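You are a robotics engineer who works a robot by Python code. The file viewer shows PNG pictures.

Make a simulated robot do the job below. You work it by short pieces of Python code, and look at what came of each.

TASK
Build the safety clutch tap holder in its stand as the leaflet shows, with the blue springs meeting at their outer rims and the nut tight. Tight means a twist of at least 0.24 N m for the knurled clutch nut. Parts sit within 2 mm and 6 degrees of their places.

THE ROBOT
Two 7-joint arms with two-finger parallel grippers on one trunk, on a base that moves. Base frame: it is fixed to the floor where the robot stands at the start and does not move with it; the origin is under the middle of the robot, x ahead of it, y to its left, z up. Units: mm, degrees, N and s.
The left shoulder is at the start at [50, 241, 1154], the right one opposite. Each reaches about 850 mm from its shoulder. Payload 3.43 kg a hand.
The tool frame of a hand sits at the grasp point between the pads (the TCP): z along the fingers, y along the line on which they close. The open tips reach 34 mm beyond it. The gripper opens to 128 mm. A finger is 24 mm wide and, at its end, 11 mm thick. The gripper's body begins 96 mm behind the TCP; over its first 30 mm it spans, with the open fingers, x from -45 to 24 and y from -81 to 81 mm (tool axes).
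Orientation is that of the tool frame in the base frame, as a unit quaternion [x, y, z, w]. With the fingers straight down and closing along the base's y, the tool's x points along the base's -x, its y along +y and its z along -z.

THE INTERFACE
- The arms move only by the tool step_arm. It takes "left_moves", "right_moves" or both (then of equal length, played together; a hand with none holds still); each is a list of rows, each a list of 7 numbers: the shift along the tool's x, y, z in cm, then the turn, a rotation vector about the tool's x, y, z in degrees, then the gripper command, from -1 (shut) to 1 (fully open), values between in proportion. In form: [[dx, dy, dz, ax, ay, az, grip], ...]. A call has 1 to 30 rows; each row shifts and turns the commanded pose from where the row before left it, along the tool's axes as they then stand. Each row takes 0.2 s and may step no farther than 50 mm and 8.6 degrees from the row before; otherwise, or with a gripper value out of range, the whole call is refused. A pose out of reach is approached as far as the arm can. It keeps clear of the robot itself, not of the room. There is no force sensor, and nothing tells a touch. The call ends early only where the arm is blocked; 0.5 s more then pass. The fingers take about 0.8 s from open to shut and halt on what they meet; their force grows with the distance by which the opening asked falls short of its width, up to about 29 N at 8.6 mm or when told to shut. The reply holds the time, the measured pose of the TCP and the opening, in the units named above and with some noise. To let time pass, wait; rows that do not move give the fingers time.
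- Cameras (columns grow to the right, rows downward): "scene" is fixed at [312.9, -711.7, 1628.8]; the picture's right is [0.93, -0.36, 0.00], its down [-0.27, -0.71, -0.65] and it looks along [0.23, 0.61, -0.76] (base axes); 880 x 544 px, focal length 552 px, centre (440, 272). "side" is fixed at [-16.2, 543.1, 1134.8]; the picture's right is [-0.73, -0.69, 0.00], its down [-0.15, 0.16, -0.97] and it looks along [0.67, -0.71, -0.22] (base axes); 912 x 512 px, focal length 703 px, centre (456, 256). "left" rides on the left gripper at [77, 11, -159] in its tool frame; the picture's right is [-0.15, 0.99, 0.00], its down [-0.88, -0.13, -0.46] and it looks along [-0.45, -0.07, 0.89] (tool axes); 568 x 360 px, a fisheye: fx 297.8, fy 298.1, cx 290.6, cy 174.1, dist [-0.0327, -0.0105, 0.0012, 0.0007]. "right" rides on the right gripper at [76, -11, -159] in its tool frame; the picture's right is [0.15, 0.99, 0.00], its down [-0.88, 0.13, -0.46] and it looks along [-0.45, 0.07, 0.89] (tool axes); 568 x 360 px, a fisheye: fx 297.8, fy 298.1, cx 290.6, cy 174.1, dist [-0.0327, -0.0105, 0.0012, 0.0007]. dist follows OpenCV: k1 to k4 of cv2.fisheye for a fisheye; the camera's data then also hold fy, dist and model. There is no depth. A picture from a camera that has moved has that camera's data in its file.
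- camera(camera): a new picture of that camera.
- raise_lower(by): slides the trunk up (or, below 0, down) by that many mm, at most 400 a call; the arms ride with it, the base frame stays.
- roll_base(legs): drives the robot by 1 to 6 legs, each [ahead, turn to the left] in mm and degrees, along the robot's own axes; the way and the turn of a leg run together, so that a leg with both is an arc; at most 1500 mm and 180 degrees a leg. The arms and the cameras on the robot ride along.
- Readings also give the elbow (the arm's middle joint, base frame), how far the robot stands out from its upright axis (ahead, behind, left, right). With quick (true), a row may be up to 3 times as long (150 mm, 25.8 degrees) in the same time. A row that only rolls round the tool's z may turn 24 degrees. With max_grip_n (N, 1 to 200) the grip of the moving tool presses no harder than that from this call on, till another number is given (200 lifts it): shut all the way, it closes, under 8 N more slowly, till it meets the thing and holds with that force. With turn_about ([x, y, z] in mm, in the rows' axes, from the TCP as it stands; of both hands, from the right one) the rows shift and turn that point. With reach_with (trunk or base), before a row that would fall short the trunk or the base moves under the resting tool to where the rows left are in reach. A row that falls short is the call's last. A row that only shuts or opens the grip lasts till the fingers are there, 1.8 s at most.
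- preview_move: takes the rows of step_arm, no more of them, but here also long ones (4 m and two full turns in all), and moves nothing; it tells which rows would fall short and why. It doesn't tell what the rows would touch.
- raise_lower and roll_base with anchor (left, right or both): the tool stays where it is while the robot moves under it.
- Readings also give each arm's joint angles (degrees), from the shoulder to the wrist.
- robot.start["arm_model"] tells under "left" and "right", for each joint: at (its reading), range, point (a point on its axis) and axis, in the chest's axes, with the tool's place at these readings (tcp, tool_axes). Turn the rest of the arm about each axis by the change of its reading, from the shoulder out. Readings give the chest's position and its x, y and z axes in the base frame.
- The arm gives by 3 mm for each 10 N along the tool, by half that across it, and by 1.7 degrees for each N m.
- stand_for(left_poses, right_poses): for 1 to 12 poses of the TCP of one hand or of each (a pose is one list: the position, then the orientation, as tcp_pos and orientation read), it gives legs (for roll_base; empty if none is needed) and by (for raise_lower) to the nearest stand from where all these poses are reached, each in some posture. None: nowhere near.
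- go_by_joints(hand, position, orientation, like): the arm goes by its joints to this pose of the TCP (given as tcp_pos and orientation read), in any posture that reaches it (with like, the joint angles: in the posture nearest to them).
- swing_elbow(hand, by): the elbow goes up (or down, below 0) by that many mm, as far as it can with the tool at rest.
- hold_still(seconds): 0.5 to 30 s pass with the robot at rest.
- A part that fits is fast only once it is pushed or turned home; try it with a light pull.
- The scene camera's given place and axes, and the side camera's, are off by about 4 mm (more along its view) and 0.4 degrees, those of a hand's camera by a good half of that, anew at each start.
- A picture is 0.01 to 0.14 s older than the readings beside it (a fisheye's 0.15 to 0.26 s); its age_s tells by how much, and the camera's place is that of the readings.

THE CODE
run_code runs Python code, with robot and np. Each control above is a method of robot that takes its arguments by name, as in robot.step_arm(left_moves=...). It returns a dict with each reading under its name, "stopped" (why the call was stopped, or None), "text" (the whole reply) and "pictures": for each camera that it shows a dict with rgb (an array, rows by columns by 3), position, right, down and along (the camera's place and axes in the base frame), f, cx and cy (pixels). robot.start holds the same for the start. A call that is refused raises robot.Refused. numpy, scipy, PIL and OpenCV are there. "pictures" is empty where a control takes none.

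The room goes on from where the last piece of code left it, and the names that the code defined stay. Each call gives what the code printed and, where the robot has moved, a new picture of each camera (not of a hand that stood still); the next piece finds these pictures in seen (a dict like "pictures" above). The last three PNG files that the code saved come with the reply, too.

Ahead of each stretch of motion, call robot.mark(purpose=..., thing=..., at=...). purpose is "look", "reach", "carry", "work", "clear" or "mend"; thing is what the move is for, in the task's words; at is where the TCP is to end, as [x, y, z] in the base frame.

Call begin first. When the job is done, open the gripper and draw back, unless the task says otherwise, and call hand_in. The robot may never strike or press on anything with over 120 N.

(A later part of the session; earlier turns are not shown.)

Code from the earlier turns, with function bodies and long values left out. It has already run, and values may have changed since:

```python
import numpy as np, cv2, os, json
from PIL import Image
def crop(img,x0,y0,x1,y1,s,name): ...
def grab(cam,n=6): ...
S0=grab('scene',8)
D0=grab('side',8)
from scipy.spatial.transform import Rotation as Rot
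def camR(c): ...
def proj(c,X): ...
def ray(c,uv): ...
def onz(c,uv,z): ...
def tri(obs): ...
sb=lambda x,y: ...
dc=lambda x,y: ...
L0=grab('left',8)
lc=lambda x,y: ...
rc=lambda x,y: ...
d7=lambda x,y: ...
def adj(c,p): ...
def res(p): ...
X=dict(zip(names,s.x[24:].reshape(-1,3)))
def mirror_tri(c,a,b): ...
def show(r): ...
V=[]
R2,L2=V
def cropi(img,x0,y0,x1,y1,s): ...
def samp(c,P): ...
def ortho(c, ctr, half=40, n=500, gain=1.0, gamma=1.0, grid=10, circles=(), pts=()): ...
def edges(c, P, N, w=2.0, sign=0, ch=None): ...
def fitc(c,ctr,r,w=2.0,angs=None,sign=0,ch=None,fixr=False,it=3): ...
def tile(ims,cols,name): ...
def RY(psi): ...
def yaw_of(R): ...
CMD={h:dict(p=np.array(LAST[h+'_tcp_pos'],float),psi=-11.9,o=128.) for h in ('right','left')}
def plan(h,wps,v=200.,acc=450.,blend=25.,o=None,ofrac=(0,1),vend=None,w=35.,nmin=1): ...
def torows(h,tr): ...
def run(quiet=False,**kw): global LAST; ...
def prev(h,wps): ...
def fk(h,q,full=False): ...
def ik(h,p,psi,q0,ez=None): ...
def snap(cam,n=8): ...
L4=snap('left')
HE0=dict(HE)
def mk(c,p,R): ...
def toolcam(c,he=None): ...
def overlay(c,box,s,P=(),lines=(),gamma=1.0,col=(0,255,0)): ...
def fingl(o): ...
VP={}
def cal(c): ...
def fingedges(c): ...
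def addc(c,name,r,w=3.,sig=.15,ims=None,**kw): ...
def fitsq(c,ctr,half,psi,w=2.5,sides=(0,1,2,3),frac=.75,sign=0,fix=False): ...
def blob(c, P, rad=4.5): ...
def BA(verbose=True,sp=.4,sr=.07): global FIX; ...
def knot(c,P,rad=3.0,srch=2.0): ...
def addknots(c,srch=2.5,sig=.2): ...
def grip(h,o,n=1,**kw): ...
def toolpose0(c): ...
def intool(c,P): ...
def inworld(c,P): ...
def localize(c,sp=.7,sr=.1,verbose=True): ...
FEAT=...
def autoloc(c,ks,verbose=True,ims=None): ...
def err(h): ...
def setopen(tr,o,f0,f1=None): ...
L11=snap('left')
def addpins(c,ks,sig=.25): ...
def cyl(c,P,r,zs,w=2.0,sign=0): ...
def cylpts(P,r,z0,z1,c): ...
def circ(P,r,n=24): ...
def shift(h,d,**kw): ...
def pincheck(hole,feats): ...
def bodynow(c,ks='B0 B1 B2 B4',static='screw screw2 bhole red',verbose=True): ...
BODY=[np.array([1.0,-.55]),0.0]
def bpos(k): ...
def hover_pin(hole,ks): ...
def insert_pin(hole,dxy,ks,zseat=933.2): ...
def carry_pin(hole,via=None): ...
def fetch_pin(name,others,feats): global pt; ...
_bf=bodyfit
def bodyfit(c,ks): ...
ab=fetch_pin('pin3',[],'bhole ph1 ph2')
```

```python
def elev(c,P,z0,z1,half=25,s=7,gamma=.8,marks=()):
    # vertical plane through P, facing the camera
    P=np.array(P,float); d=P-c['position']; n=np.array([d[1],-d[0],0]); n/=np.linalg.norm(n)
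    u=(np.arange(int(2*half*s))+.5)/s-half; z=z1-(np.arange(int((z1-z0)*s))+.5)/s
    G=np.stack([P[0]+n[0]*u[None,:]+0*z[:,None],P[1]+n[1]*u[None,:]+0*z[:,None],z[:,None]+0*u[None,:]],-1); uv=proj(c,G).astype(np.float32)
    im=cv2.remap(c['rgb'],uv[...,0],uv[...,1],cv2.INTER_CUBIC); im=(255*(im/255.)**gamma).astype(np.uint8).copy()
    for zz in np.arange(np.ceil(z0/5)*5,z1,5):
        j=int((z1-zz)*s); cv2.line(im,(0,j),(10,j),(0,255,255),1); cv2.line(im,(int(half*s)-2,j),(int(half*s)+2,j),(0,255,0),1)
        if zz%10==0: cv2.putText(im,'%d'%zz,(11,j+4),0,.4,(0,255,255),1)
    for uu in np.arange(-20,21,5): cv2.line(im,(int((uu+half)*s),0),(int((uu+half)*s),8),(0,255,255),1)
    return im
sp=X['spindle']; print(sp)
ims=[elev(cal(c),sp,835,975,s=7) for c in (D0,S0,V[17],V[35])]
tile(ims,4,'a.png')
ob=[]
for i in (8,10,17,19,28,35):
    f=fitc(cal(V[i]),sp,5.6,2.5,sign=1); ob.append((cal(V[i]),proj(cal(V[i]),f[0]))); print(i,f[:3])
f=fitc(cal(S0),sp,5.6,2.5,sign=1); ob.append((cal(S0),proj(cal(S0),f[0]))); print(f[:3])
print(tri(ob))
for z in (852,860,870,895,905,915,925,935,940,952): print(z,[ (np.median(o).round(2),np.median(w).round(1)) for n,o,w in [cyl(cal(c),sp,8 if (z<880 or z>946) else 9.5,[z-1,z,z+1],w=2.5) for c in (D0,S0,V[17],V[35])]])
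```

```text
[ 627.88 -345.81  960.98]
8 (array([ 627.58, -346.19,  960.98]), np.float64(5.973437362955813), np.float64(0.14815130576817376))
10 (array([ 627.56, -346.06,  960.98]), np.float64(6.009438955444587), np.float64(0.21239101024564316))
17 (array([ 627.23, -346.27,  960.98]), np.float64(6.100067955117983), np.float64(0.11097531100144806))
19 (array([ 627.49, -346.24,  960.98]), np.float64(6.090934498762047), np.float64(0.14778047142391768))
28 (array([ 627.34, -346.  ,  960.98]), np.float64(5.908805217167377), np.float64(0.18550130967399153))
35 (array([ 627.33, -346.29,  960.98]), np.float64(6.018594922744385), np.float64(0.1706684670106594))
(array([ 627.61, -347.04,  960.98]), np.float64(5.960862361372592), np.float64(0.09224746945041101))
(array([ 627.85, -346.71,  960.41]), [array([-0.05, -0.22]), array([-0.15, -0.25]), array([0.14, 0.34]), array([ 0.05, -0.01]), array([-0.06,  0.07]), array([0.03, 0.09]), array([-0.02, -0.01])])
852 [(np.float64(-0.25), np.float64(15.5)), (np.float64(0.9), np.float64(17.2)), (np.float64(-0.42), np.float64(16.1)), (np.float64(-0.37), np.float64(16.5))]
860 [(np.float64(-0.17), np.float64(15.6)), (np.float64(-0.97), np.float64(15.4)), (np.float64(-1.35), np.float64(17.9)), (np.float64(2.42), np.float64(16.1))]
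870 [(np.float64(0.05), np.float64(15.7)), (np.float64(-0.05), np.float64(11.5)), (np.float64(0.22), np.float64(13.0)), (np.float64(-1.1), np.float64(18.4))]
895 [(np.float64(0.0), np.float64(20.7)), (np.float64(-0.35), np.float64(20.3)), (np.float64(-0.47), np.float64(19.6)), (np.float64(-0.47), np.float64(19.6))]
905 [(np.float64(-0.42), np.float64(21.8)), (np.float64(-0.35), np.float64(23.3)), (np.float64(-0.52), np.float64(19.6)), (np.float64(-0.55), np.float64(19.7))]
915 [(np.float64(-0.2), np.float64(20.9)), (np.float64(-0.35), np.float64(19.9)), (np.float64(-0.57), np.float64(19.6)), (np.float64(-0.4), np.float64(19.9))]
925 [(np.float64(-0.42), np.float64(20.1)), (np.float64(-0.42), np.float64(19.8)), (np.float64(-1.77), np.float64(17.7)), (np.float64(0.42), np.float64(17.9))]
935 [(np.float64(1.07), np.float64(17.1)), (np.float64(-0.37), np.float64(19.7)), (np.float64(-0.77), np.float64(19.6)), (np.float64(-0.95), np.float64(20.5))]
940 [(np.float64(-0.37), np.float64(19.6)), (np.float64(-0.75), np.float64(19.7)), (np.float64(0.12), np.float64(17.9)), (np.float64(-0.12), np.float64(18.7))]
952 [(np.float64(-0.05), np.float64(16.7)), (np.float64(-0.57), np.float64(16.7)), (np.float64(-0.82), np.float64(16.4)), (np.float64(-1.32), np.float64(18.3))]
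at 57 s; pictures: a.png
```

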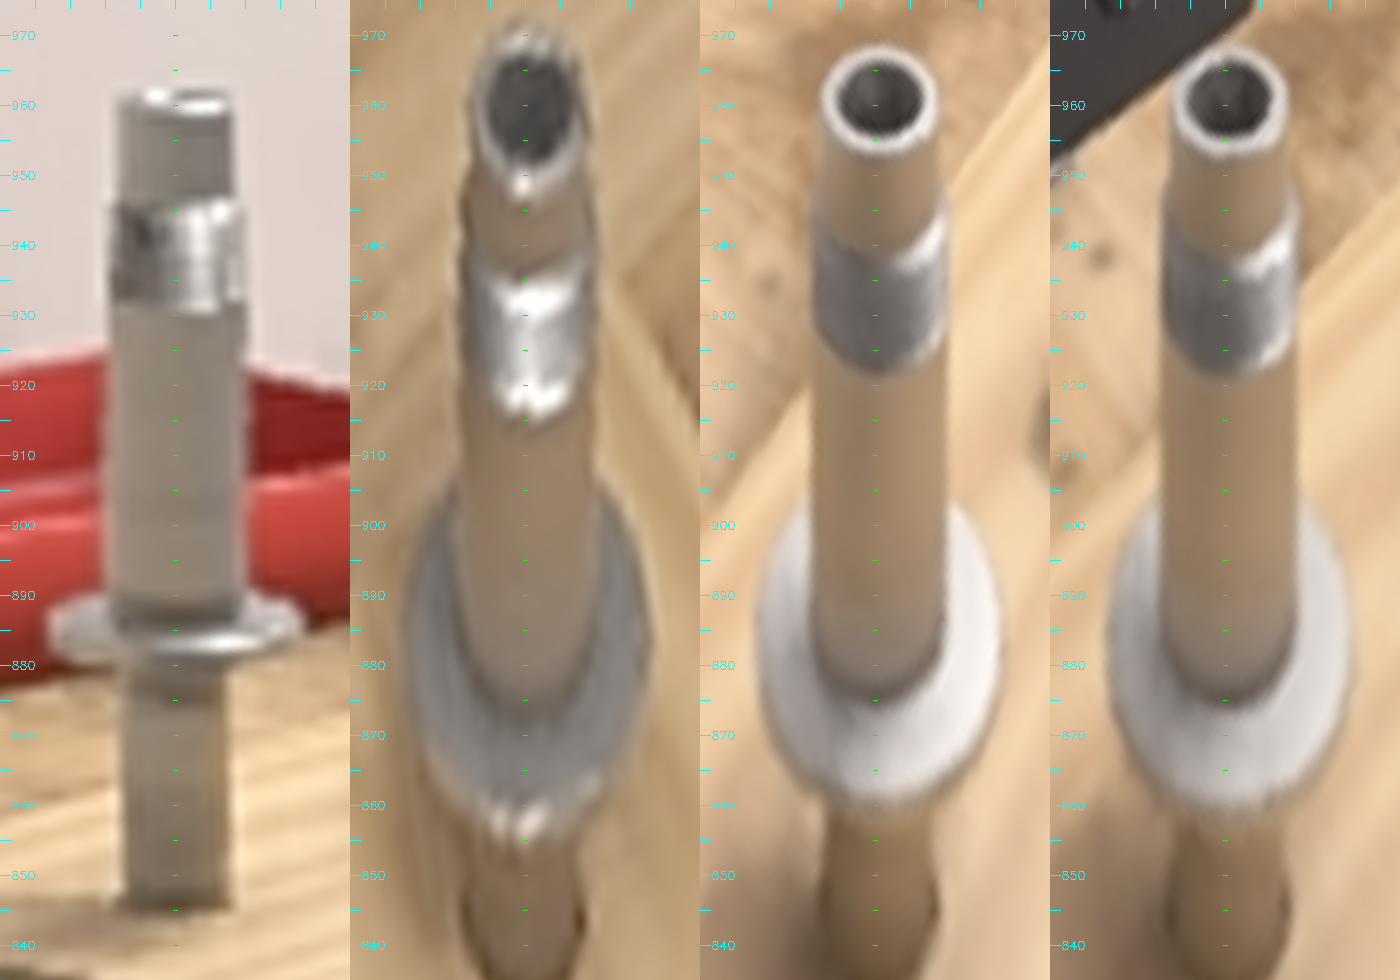

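```python
X['spindle']=np.array([627.85,-346.5,960.4]); sp=X['spindle']; c=CMD['right']['p']
robot.mark(purpose='reach',thing='spindle',at=[628,-346,958])
tr=plan('right',[[c[0],c[1],1000],[sp[0],sp[1],1025],[sp[0],sp[1],958.5]],blend=[30,20],v=200,vend=(60,25))
run(right=setopen(tr,40,.35))
a=snap('right',6); X['ph3']=np.r_[X['pin3'][:2],846.1]; FEAT['ph3']=FEAT['ph1']; autoloc(a,'bhole ph1 ph2 screw')
f=fitc(cal(a),sp,6,2.5,sign=1); print(f[:3],'top in tool',intool(a,f[0]))
Image.fromarray(overlay(cal(a),(235,100,355,220),7,circ(sp,6)+circ([sp[0],sp[1],886.5],17.5))).save('a.png')
```

```text
right t 59.7 cmd [ 627.85 -346.5   958.5 ] -2.6 err [-1.35 -2.    0.2 ] ypr [-2.41 -0.12 -0.11] open 39.6 J [100.2, 40.9, -98.2, 87.0, -82.3, 89.0, -144.0] chest [167.1, -18.2, 1155.9]
loc right 47 true [ 626.62 -348.89  957.67] true-cmd [-1.23 -2.39 -0.83] ypr [-2.45 -0.01 -0.12] n 8 {'bhole': 0.33, 'ph1': 1.22, 'ph2': 0.65, 'screw': 0.21, 'k1': 0.06, 'k3': 0.04, 'k5': 0.05, 'k7': 0.27}
(array([ 627.68, -346.35,  960.4 ]), np.float64(6.160133913212219), np.float64(0.14689337837625907)) top in tool [-0.95  2.57 -2.74]
at 60 s; pictures: scene, right, side, a.png
```

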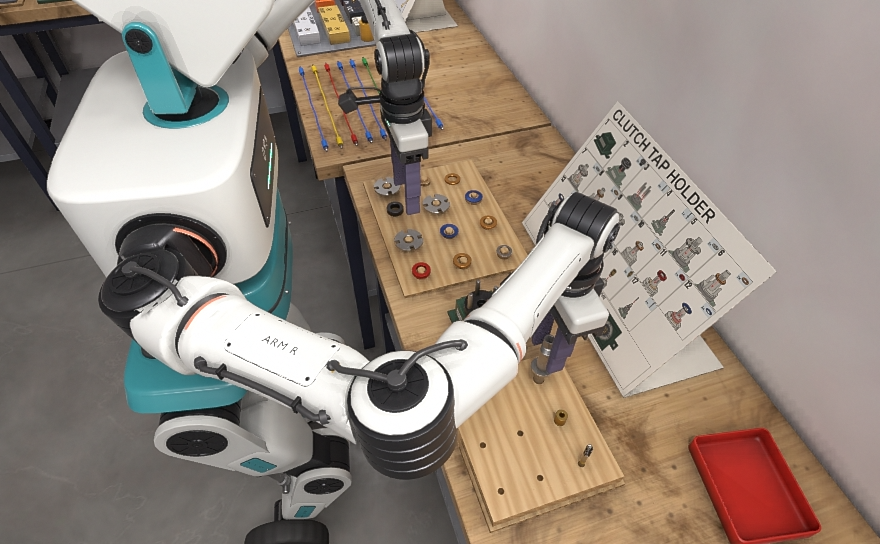

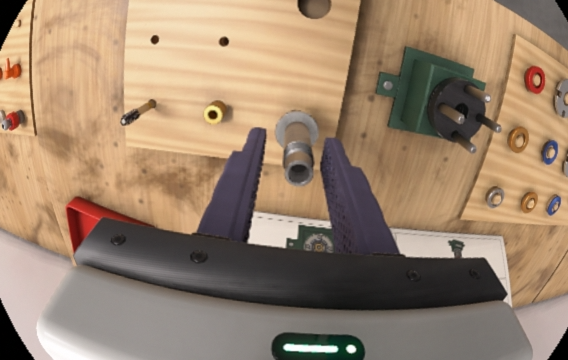

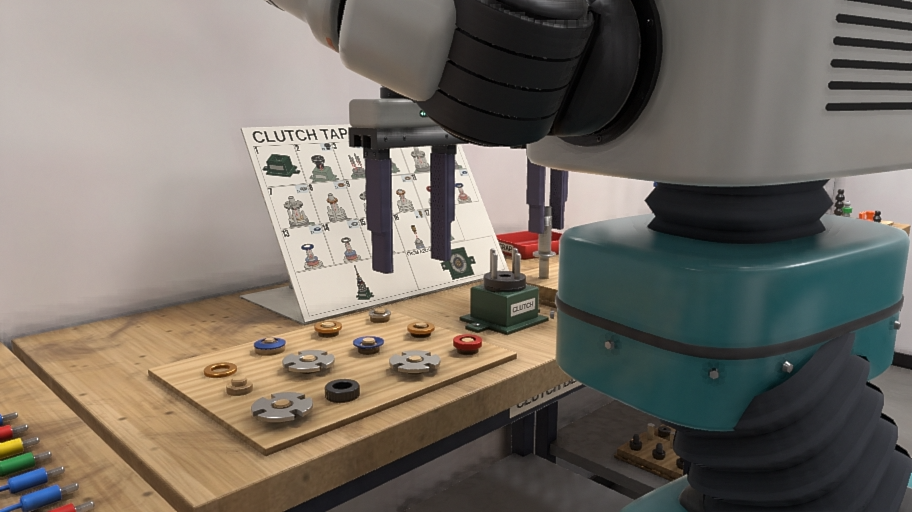

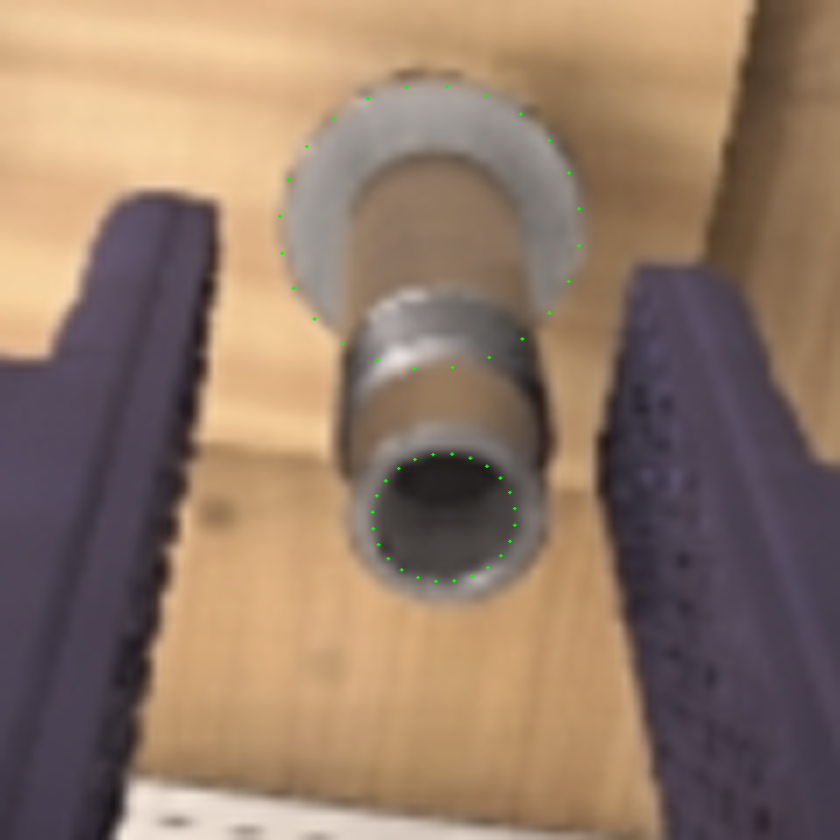

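```python
c=CMD['right']['p']
run(right=[(c+[.6,1.8,0],-2.6,32),(c+[.7,2.0,0],-2.6,0),(c+[.7,2.0,0],-2.6,0),(c+[.7,2.0,0],-2.6,0),(c+[.7,2.0,0],-2.6,0)])
b=snap('right',6); b['load']=True; autoloc(b,'ph2 screw')
f=fitc(cal(b),sp,6.1,2.5,sign=1); st=intool(b,f[0]); print(f[:3],'top in tool',st)
robot.mark(purpose='carry',thing='spindle',at=[588,-200,958])
c=CMD['right']['p']; h=bpos('B0'); t=np.array([h[0]+st[0]+.3,h[1]-.2,884.35+135+st[2]+7]); print(t)
run(right=plan('right',[[c[0],c[1],1064],[t[0],t[1],1072],t],blend=[50,14],v=180,vend=(50,25)))
c=snap('right',6); autoloc(c,'screw screw2 bhole red'); d=snap('side',4); l=snap('left',6); VP[l['id']]=VP[L11['id']]; autoloc(l,'screw2 red plateC plateA',False)
top=inworld(c,st); bot=inworld(c,st+[0,0,135]); fl=inworld(c,st+[0,0,74.5]); print('top',top,'bot',bot,'hole',h)
for nm,cc in (('side',d),('left',l)):
    print(nm,cyl(cal(cc),bot,7.9,np.arange(bot[2]+4,bot[2]+50,4.)))
P=circ(h,8.6)+circ(bot,7.9)+circ(fl,17.5)+circ(top,6.1); u=proj(cal(l),h).astype(int); v_=proj(cal(d),h).astype(int)
tile([overlay(cal(c),(250,70,340,190),6,P,gamma=.6),overlay(cal(l),(u[0]-55,u[1]-40,u[0]+35,u[1]+80),6,P,gamma=.7),overlay(cal(d),(v_[0]-45,v_[1]-105,v_[0]+45,v_[1]+15),6,P,gamma=.7)],3,'a.png')
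```

```text
right t 61.1 cmd [ 628.55 -344.5   958.5 ] -2.6 err [-0.75 -1.6   1.5 ] ypr [-2.41 -0.12 -0.23] open 19.3 J [100.2, 40.5, -98.2, 87.0, -82.4, 88.9, -143.6] chest [167.1, -18.3, 1155.9]
loc right 48 true [ 627.99 -346.49  958.95] true-cmd [-0.56 -1.99  0.45] ypr [-2.41 -0.13 -0.26] n 6 {'ph2': 0.19, 'screw': 0.13, 'k1': 0.22, 'k3': 0.04, 'k5': 0.07, 'k7': 0.16}
(array([ 627.93, -347.93,  960.4 ]), np.float64(7.432735883901366), np.float64(0.40618379229496016)) top in tool [-0.   -1.45 -1.45]
[ 588.87 -200.22 1024.9 ]
right t 64.0 cmd [ 588.87 -200.22 1024.9 ] -2.6 err [ 0.13 -1.38 -0.8 ] ypr [-2.41 -0.12 -0.11] open 19.3 J [108.4, 26.9, -94.3, 95.3, -73.3, 92.6, -121.4] chest [167.4, -18.8, 1152.8]
loc right 49 true [ 589.24 -201.95 1024.32] true-cmd [ 0.37 -1.73 -0.58] ypr [-2.42 -0.01 -0.1 ] n 8 {'screw': 0.1, 'screw2': 0.24, 'bhole': 0.09, 'red': 0.18, 'k1': 0.07, 'k3': 0.06, 'k6': 0.07, 'k7': 0.1}
top [ 589.18 -203.4  1025.77] bot [ 589.2  -203.64  890.77] hole [ 588.57 -200.02  884.35]
side (array([0.78, 0.63, 0.  ]), array([-0.05, -0.4 , -0.37, -0.12, -0.1 , -0.32, -0.35,  0.75,  0.72,  1.22,  1.15,  0.75]), array([16.4 , 16.9 , 16.75, 16.65, 16.9 , 16.85, 16.9 , 15.1 , 18.35, 17.35, 17.4 , 17.2 ]))
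left (array([0.88, 0.47, 0.  ]), array([-1.1 ,  0.4 , -0.42, -0.32, -0.32,  0.85,  0.05, -0.82, -0.12,  0.3 ,  0.7 ,  0.15]), array([17.6 , 17.2 , 16.15, 16.35, 16.25, 18.1 , 16.3 , 18.15, 17.25, 16.7 , 16.4 , 14.6 ]))
at 64 s; pictures: scene, right, side, a.png
```

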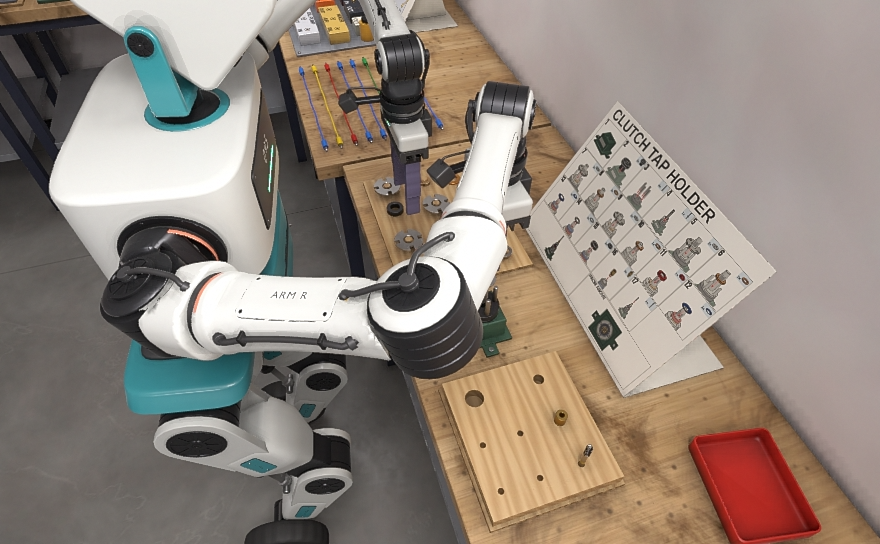

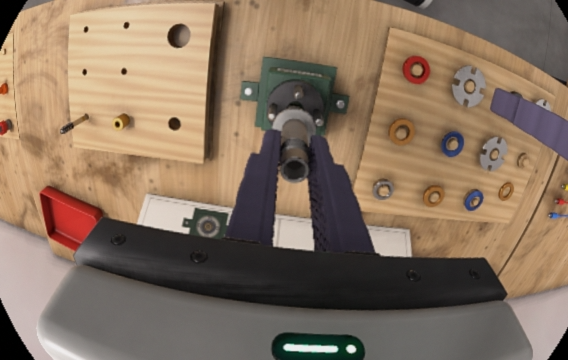

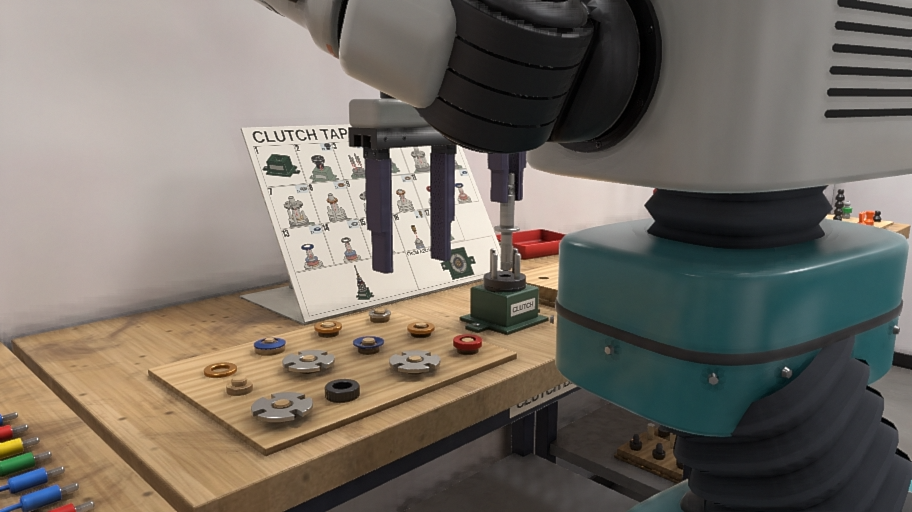

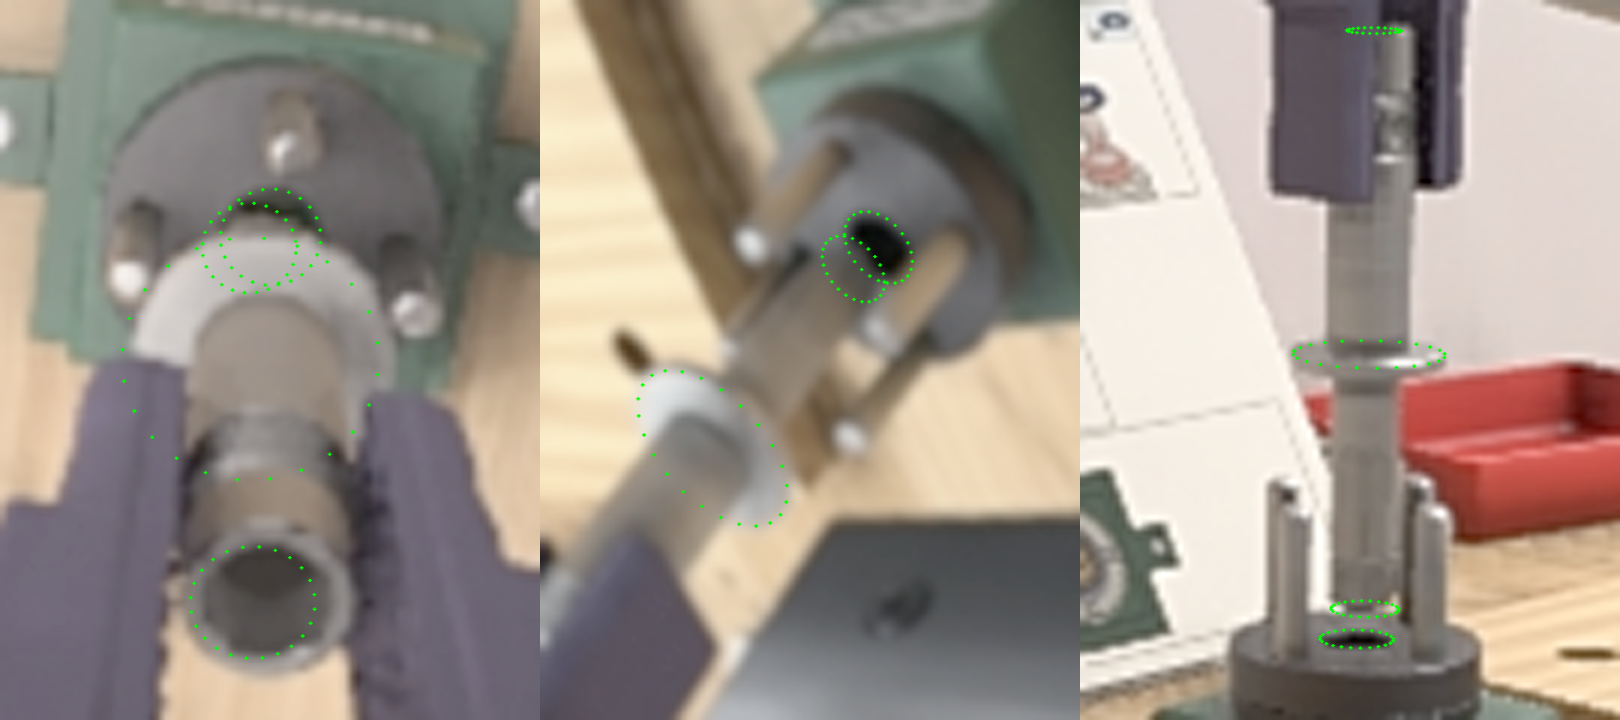

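```python
st=np.array([0.,0,-1.6]); top=inworld(c,st); bot=inworld(c,st+[0,0,135]); fl=inworld(c,st+[0,0,74.5])
print('top',top,fitc(cal(c),top,6.1,1.0,sign=1,angs=np.arange(100,260,5),fixr=True)[:3], fitc(cal(c),top,8.2,1.0,angs=np.arange(-40,40,5),fixr=True)[:3])
print('fl',fl,fitc(cal(c),fl,17.5,1.5,sign=-1,angs=np.arange(100,260,4))[:3])
print('fl a',fitc(cal(a),[627.85,-346.5,886],17.5,1.5,angs=np.arange(60,300,4))[:3])
print('flL',fitc(cal(l),fl,17.5,2.5,sign=-1,ch=(-1,0,1.5),angs=np.arange(-30,210,4),fixr=True)[:3])
for nm,cc in (('side',d),('left',l)):
    print(nm,cyl(cal(cc),bot,8.0,np.arange(bot[2]+4,bot[2]+50,4.)))
tile([ortho(cal(c),bot,32,560,gamma=.6,circles=[(bot[0],bot[1],8),(bot[0],bot[1],7)],grid=5),ortho(cal(c),h,32,560,gamma=.6,circles=[(h[0],h[1],8.6),(h[0],h[1],30)],grid=5),ortho(cal(c),fl,32,560,gamma=.8,circles=[(fl[0],fl[1],17.5),(fl[0],fl[1],10)],grid=5)],3,'a.png')
tile([elev(cal(d),bot,875,975,s=8),elev(cal(l),bot,875,975,s=8),elev(cal(c),bot,875,975,s=8)],3,'b.png'); print(bot,h)
```

```text
top [ 589.24 -201.95 1025.92] (array([ 588.63, -201.91, 1025.92]), 6.1, np.float64(0.20126946188685751)) (array([ 589.04, -201.9 , 1025.92]), 8.2, np.float64(0.14057866821610035))
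fl [ 589.25 -202.08  951.42] (array([ 588.06, -201.85,  951.42]), np.float64(17.663543717258204), np.float64(0.43299150325671154))
fl a (array([ 627.95, -346.64,  886.  ]), np.float64(17.843805057981907), np.float64(0.3770226251466595))
flL (array([ 588.75, -203.25,  951.42]), 17.5, np.float64(0.3673215882655761))
side (array([0.78, 0.63, 0.  ]), array([-0.97, -1.35, -1.32, -1.07, -1.05, -1.27, -1.3 , -0.22,  0.2 ,  0.8 ,  0.17, -0.25]), array([16.35, 16.9 , 16.75, 16.65, 16.9 , 16.85, 16.9 , 15.05, 19.2 , 18.4 , 17.45, 17.2 ]))
left (array([0.88, 0.47, 0.  ]), array([-0.35, -0.35, -0.17, -0.95, -1.15,  0.27, -0.7 , -0.77, -0.52, -0.3 , -0.12, -0.7 ]), array([14.2 , 17.  , 17.95, 16.4 , 16.1 , 18.45, 16.3 , 16.25, 16.65, 16.4 , 16.35, 14.7 ]))
[ 589.26 -202.18  890.92] [ 588.57 -200.02  884.35]
at 64 s; pictures: a.png, b.png
```

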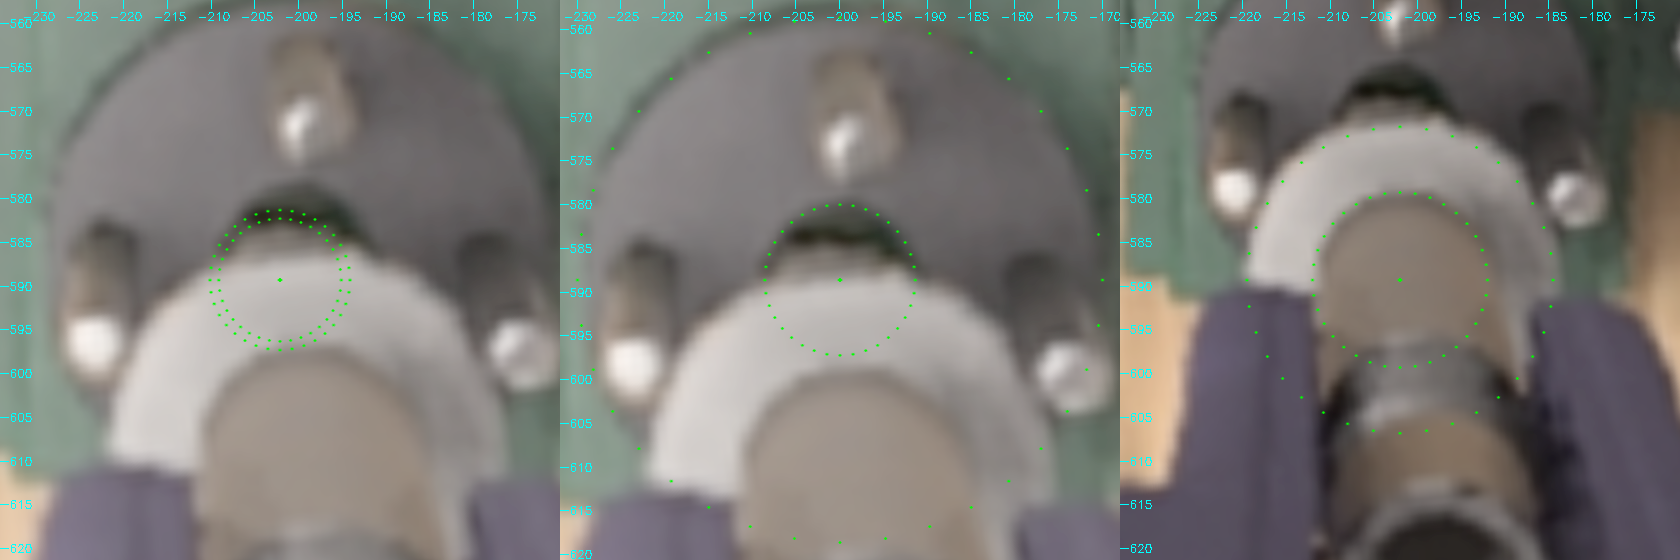

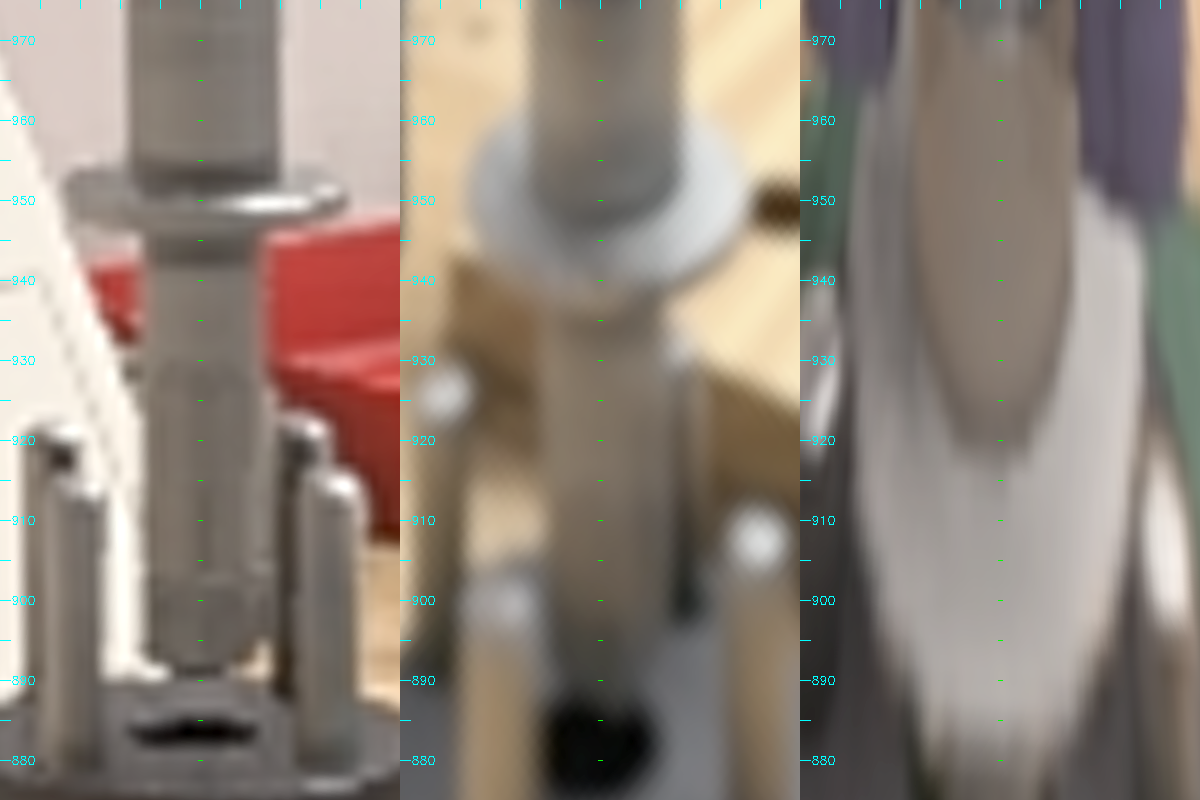

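```python
robot.mark(purpose='work',thing='spindle',at=[588,-200,960])
p=CMD['right']['p']+[0,1.9,0]
run(right=plan('right',[p+[0,0,-3],p+[0,0,-17]],v=30,blend=2))
c=snap('right',5); c['load']=True; autoloc(c,'screw screw2 bhole red')
if VP[c['id']][0][2]-c['cp'][2]<3.2:
    run(right=plan('right',[[p[0],p[1]-.2,955.5]],v=45,vend=(25,8)))
    c=snap('right',5); c['load']=True; autoloc(c,'screw screw2 bhole red')
d=snap('side',4); l=snap('left',6); VP[l['id']]=VP[L11['id']]; autoloc(l,'screw2 red plateC plateA',False)
top=inworld(c,st); print(top,fitc(cal(c),top,6.1,1.0,sign=1,angs=np.arange(100,260,5),fixr=True)[:3])
tile([elev(cal(d),h,860,975,s=8,half=35),elev(cal(l),h,860,975,s=8,half=35)],2,'b.png')
```

```text
right t 65.4 cmd [ 588.87 -198.32 1007.9 ] -2.6 err [ 1.73 -0.48  0.2 ] ypr [-2.41 -0.11  0.  ] open 19.3 J [106.8, 26.8, -95.1, 96.1, -74.9, 91.0, -120.7] chest [167.4, -18.8, 1152.8]
loc right 51 true [ 589.47 -199.94 1006.7 ] true-cmd [ 0.6  -1.63 -1.2 ] ypr [-2.37 -0.02 -0.  ] n 8 {'screw': 0.21, 'screw2': 0.27, 'bhole': 0.05, 'red': 0.25, 'k1': 0.06, 'k3': 0.05, 'k6': 0.11, 'k7': 0.05}
right t 67.1 cmd [ 588.87 -198.52  955.5 ] -2.6 err [ 1.43 -0.18  4.7 ] ypr [-2.41 -0.12 -0.23] open 19.3 J [102.1, 27.1, -97.6, 97.9, -79.7, 86.7, -119.7] chest [167.5, -16.0, 1152.1]
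loc right 52 true [ 589.81 -199.51  959.42] true-cmd [ 0.94 -0.99  3.92] ypr [-2.37 -0.09 -0.16] n 8 {'screw': 0.11, 'screw2': 0.14, 'bhole': 0.05, 'red': 0.08, 'k1': 0.06, 'k3': 0.14, 'k6': 0.04, 'k7': 0.12}
[ 589.8  -199.5   961.02] (array([ 589.26, -199.3 ,  961.02]), 6.1, np.float64(0.21730780181952888))
at 67 s; pictures: scene, right, side, b.png
```

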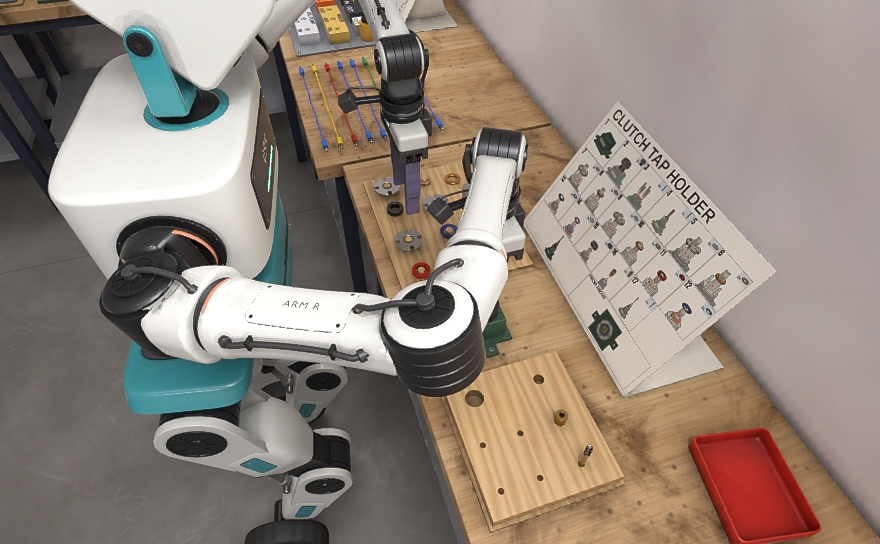

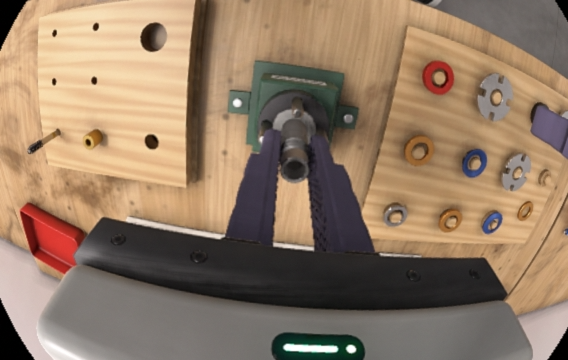

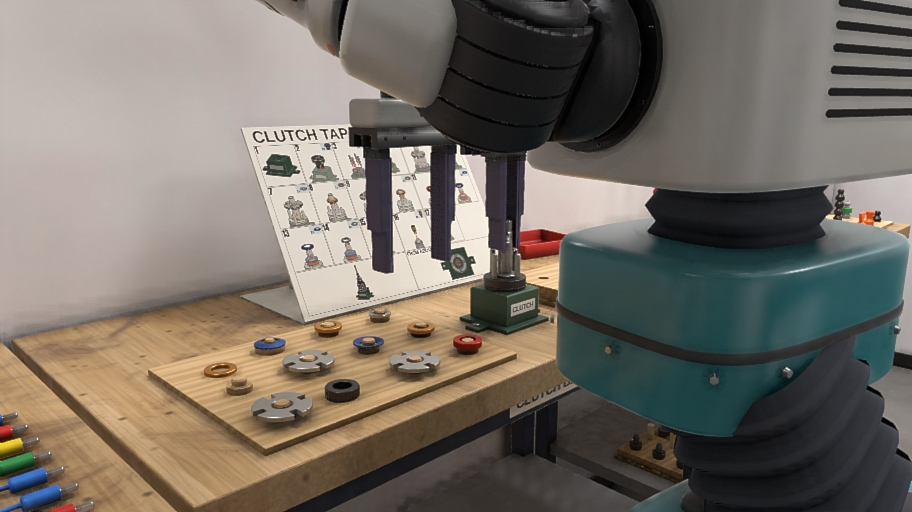

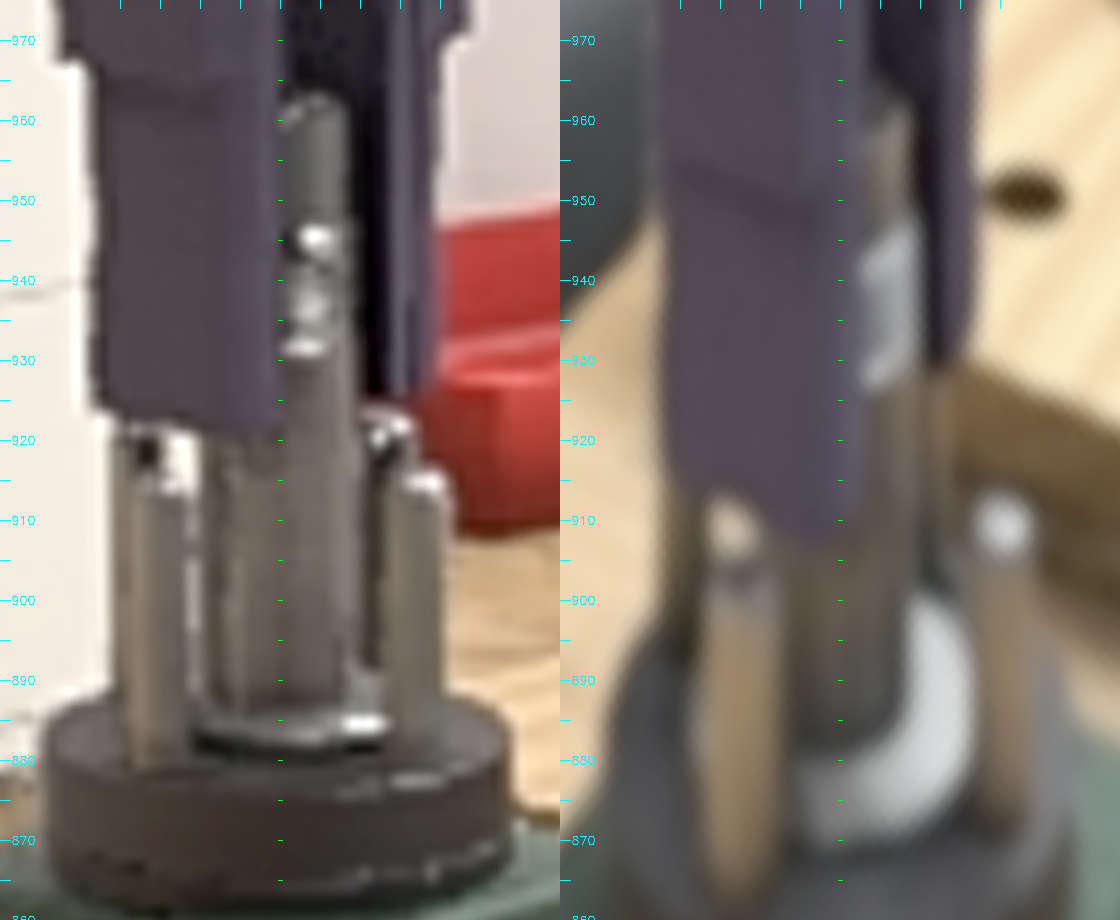

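```python
for k in ('plateA','plateB','plateC','red','brA','brB','brC','blueNear','blueFar','washer','nut'): print(k,X[k])
ims=[]
for k in ('plateC','plateB','plateA','red','nut','brA'): ims.append(elev(cal(D0),X[k],815,850,half=35,s=8))
tile(ims,3,'a.png')
ims=[]
for k in ('brB','brC','blueNear','blueFar','washer','peg'): ims.append(elev(cal(D0),X[k],815,850,half=25,s=11))
tile(ims,3,'b.png')
ims=[ortho(cal(v),[X[k][0],X[k][1],838],36,400,grid=10,circles=[(X[k][0],X[k][1],28),(X[k][0],X[k][1],10.5)]) for k,vs in (('plateC',(L11,V[17],S0,L2)),('plateB',(L0,V[17],S0,L2)),('plateA',(L11,L4,S0,L0))) for v in vs]
tile(ims,4,'c.png')
```

```text
plateA [538.87 197.73 841.2 ]
plateB [620.51 109.39 840.57]
plateC [532.22  27.89 840.25]
red [528.75 -56.96 841.6 ]
brA [685.66 182.43 830.71]
brB [702.09  21.19 840.03]
brC [613.57 -60.12 840.97]
blueNear [616.95  24.41 839.61]
blueFar [704.98 105.99 840.31]
washer [698.78 -63.95 840.55]
nut [534.84 127.98 838.63]
at 67 s; pictures: a.png, b.png, c.png
```

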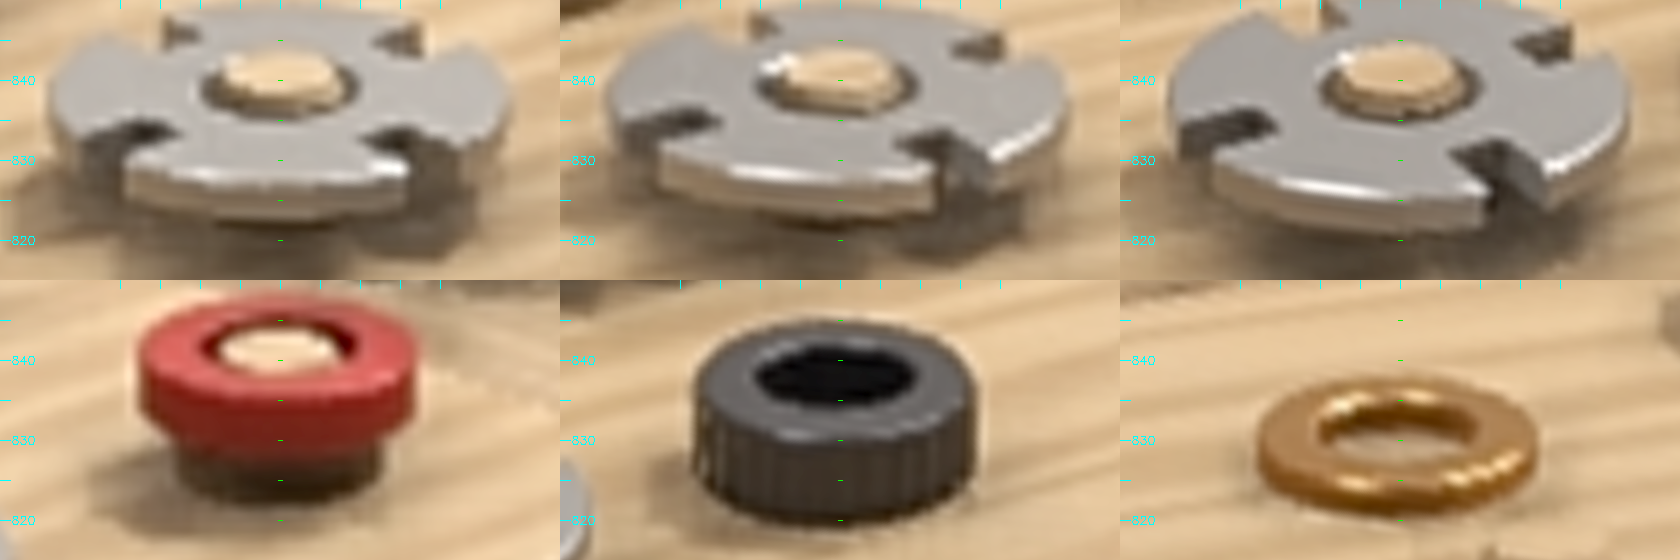

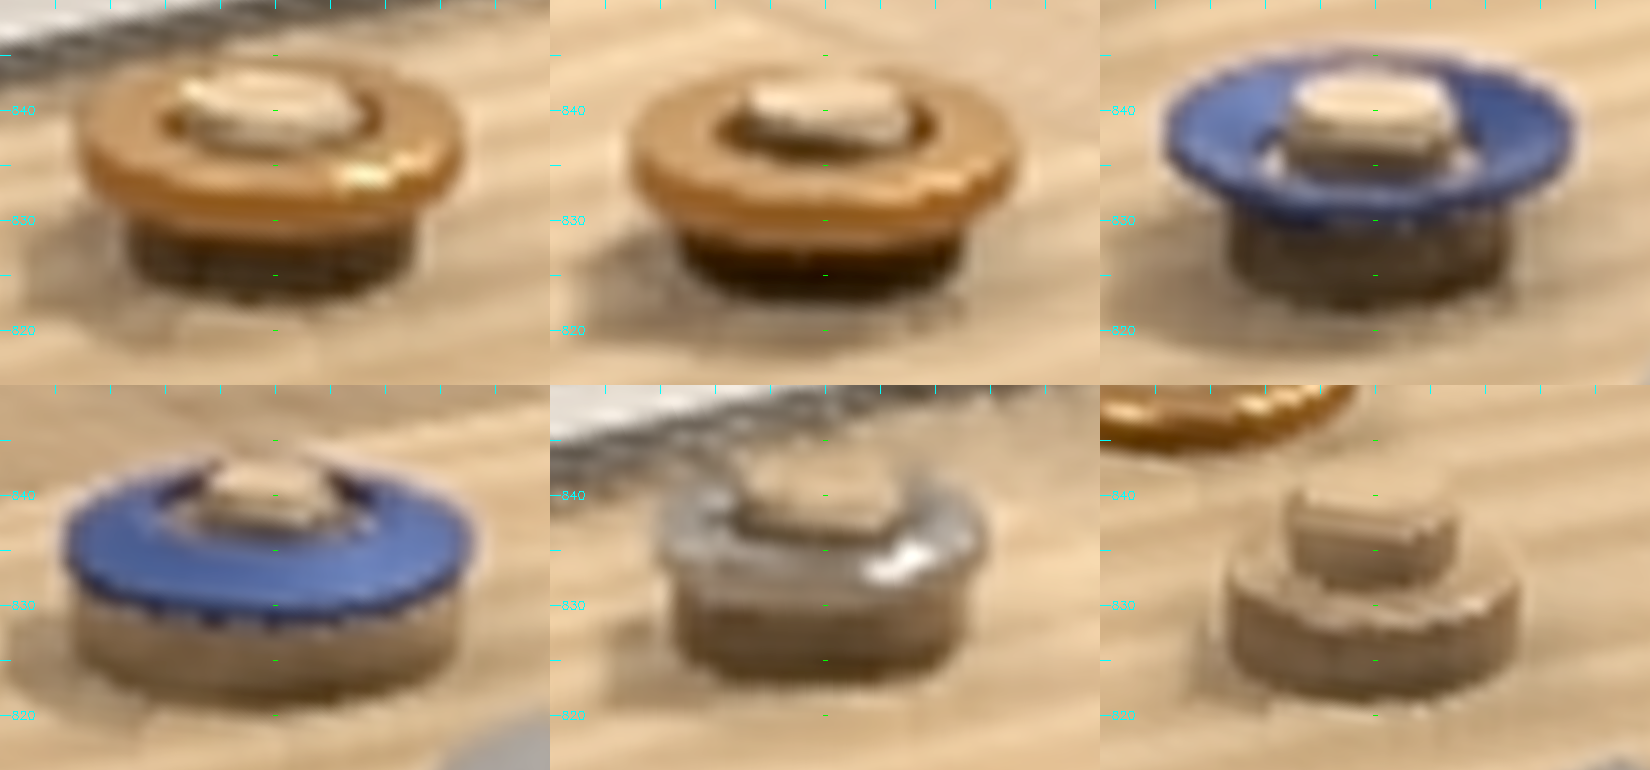

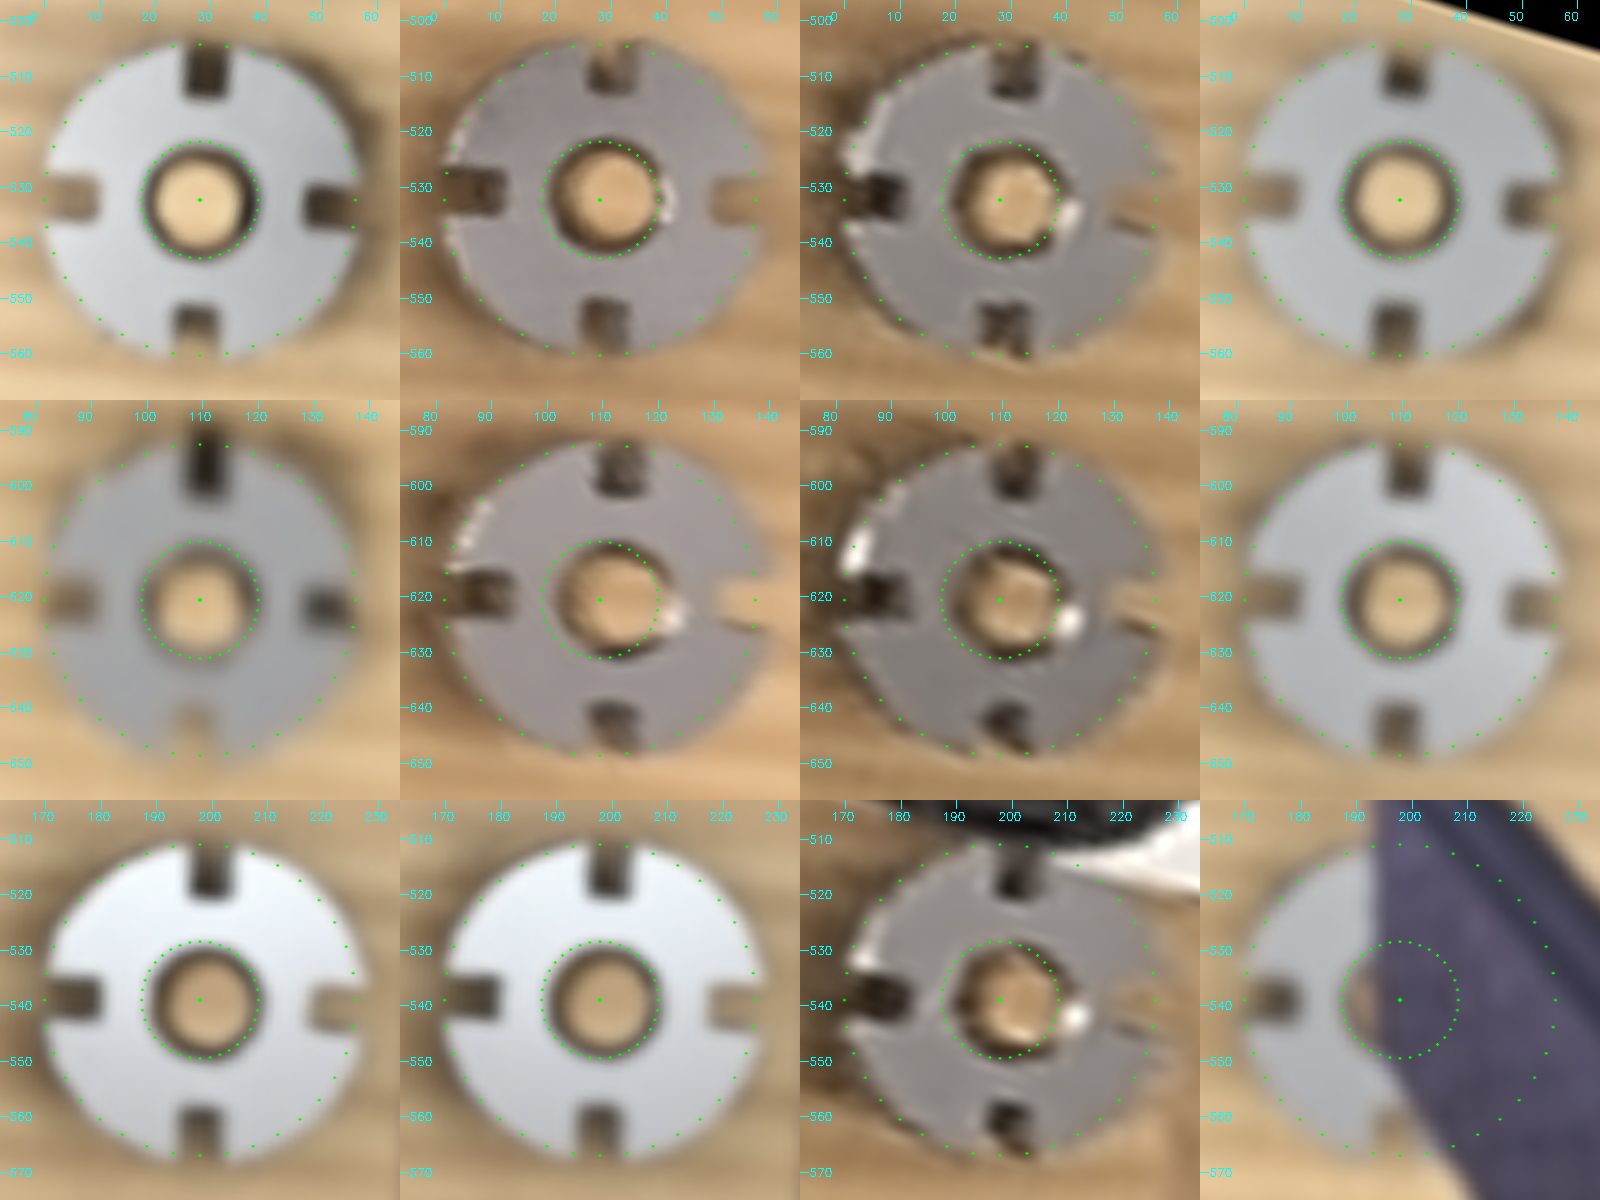

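```python
CMD['left']['p']=CMD['left']['p']+[1.2,.3,-.4]; CMD['left']['psi']=-2.47
for v in V:
    if v['cam']=='left' and 'cp' in v: v['cp']=v['cp']+[1.2,.3,-.4]
def toolpose0(c):
    Rt=Rot.from_quat(c['quat']).as_matrix(); t0,Rm0=HE0[c['cam']]
    Rc=camR(c)@Rm0.T; Ra=Rot.from_matrix([Rt,Rc]).mean(weights=[.4,.6]).as_matrix()
    p=(c['tcp']+c['position']-Ra@t0)/2
    if 'cp' in c and not c.get('load'):
        p=.7*p+.3*c['cp']; Ra=Rot.from_matrix([Ra,RY(c['cpsi'])]).mean(weights=[.8,.2]).as_matrix()
    return p,Ra
robot.mark(purpose='clear',thing='spindle',at=[625,-422,1030])
p=CMD['right']['p']
run(right=[(p+[0,0,2.5],-2.6,0),(p+[0,0,4.2],-2.6,36),(p+[0,0,4.5],-2.6,36),(p+[0,0,5],-2.6,36)],quiet=True)
robot.mark(purpose='reach',thing='steel clutch plate',at=[532,28,867])
p=CMD['right']['p']; pc=X['plateC']
run(right=plan('right',[[p[0],p[1],1030],[625.5,-422,1030]],blend=25,v=180),left=plan('left',[[pc[0],pc[1],868.0]],v=120,vend=(40,20)))
a=snap('left',8); rr=snap('right',6); d=snap('side',4)
X['shole']=np.array([627.85,-346.5,846.1]); FEAT['shole']=(8.6,dict(sign=1,sig=.25))
autoloc(a,'red plateC blueNear'.replace(' blueNear','')); autoloc(rr,'screw shole ph2 ph4')
tile([cropi(a['rgb'],200,80,390,220,4),cropi(rr['rgb'],440,110,535,180,8)],2,'a.png'); crop(d['rgb'],340,310,490,400,9,'b.png')
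```

```text
right t 70.9 cmd [ 625.5 -422.  1030. ] -2.6 err [ 0.   0.2 -0.2] ypr [-2.41 -0.12 -0.11] open 36.5 J [107.0, 45.2, -96.5, 78.4, -79.5, 97.9, -156.2] chest [166.5, -17.4, 1155.9]
left t 70.9 cmd [532.22  27.89 868.  ] -2.5 err [-2.62  0.11  0.4 ] ypr [-2.52  0.23  0.22] open 72.1 J [108.1, 31.9, -120.0, 123.3, 92.5, -65.0, 96.2] chest [166.5, -17.4, 1155.9]
loc left 54 true [531.05  28.04 867.96] true-cmd [-1.17  0.15 -0.04] ypr [-2.43  0.1   0.07] n 4 {'red': 0.22, 'plateC': 0.2, 'k0': 0.08, 'k1': 0.07}
loc right 55 true [ 625.59 -422.42 1029.7 ] true-cmd [ 0.09 -0.42 -0.3 ] ypr [-2.46 -0.04 -0.09] n 8 {'screw': 0.33, 'shole': 0.41, 'ph2': 0.09, 'ph4': 0.2, 'k1': 0.12, 'k3': 0.06, 'k5': 0.05, 'k7': 0.17}
at 71 s; pictures: scene, right, left, side, a.png, b.png
```

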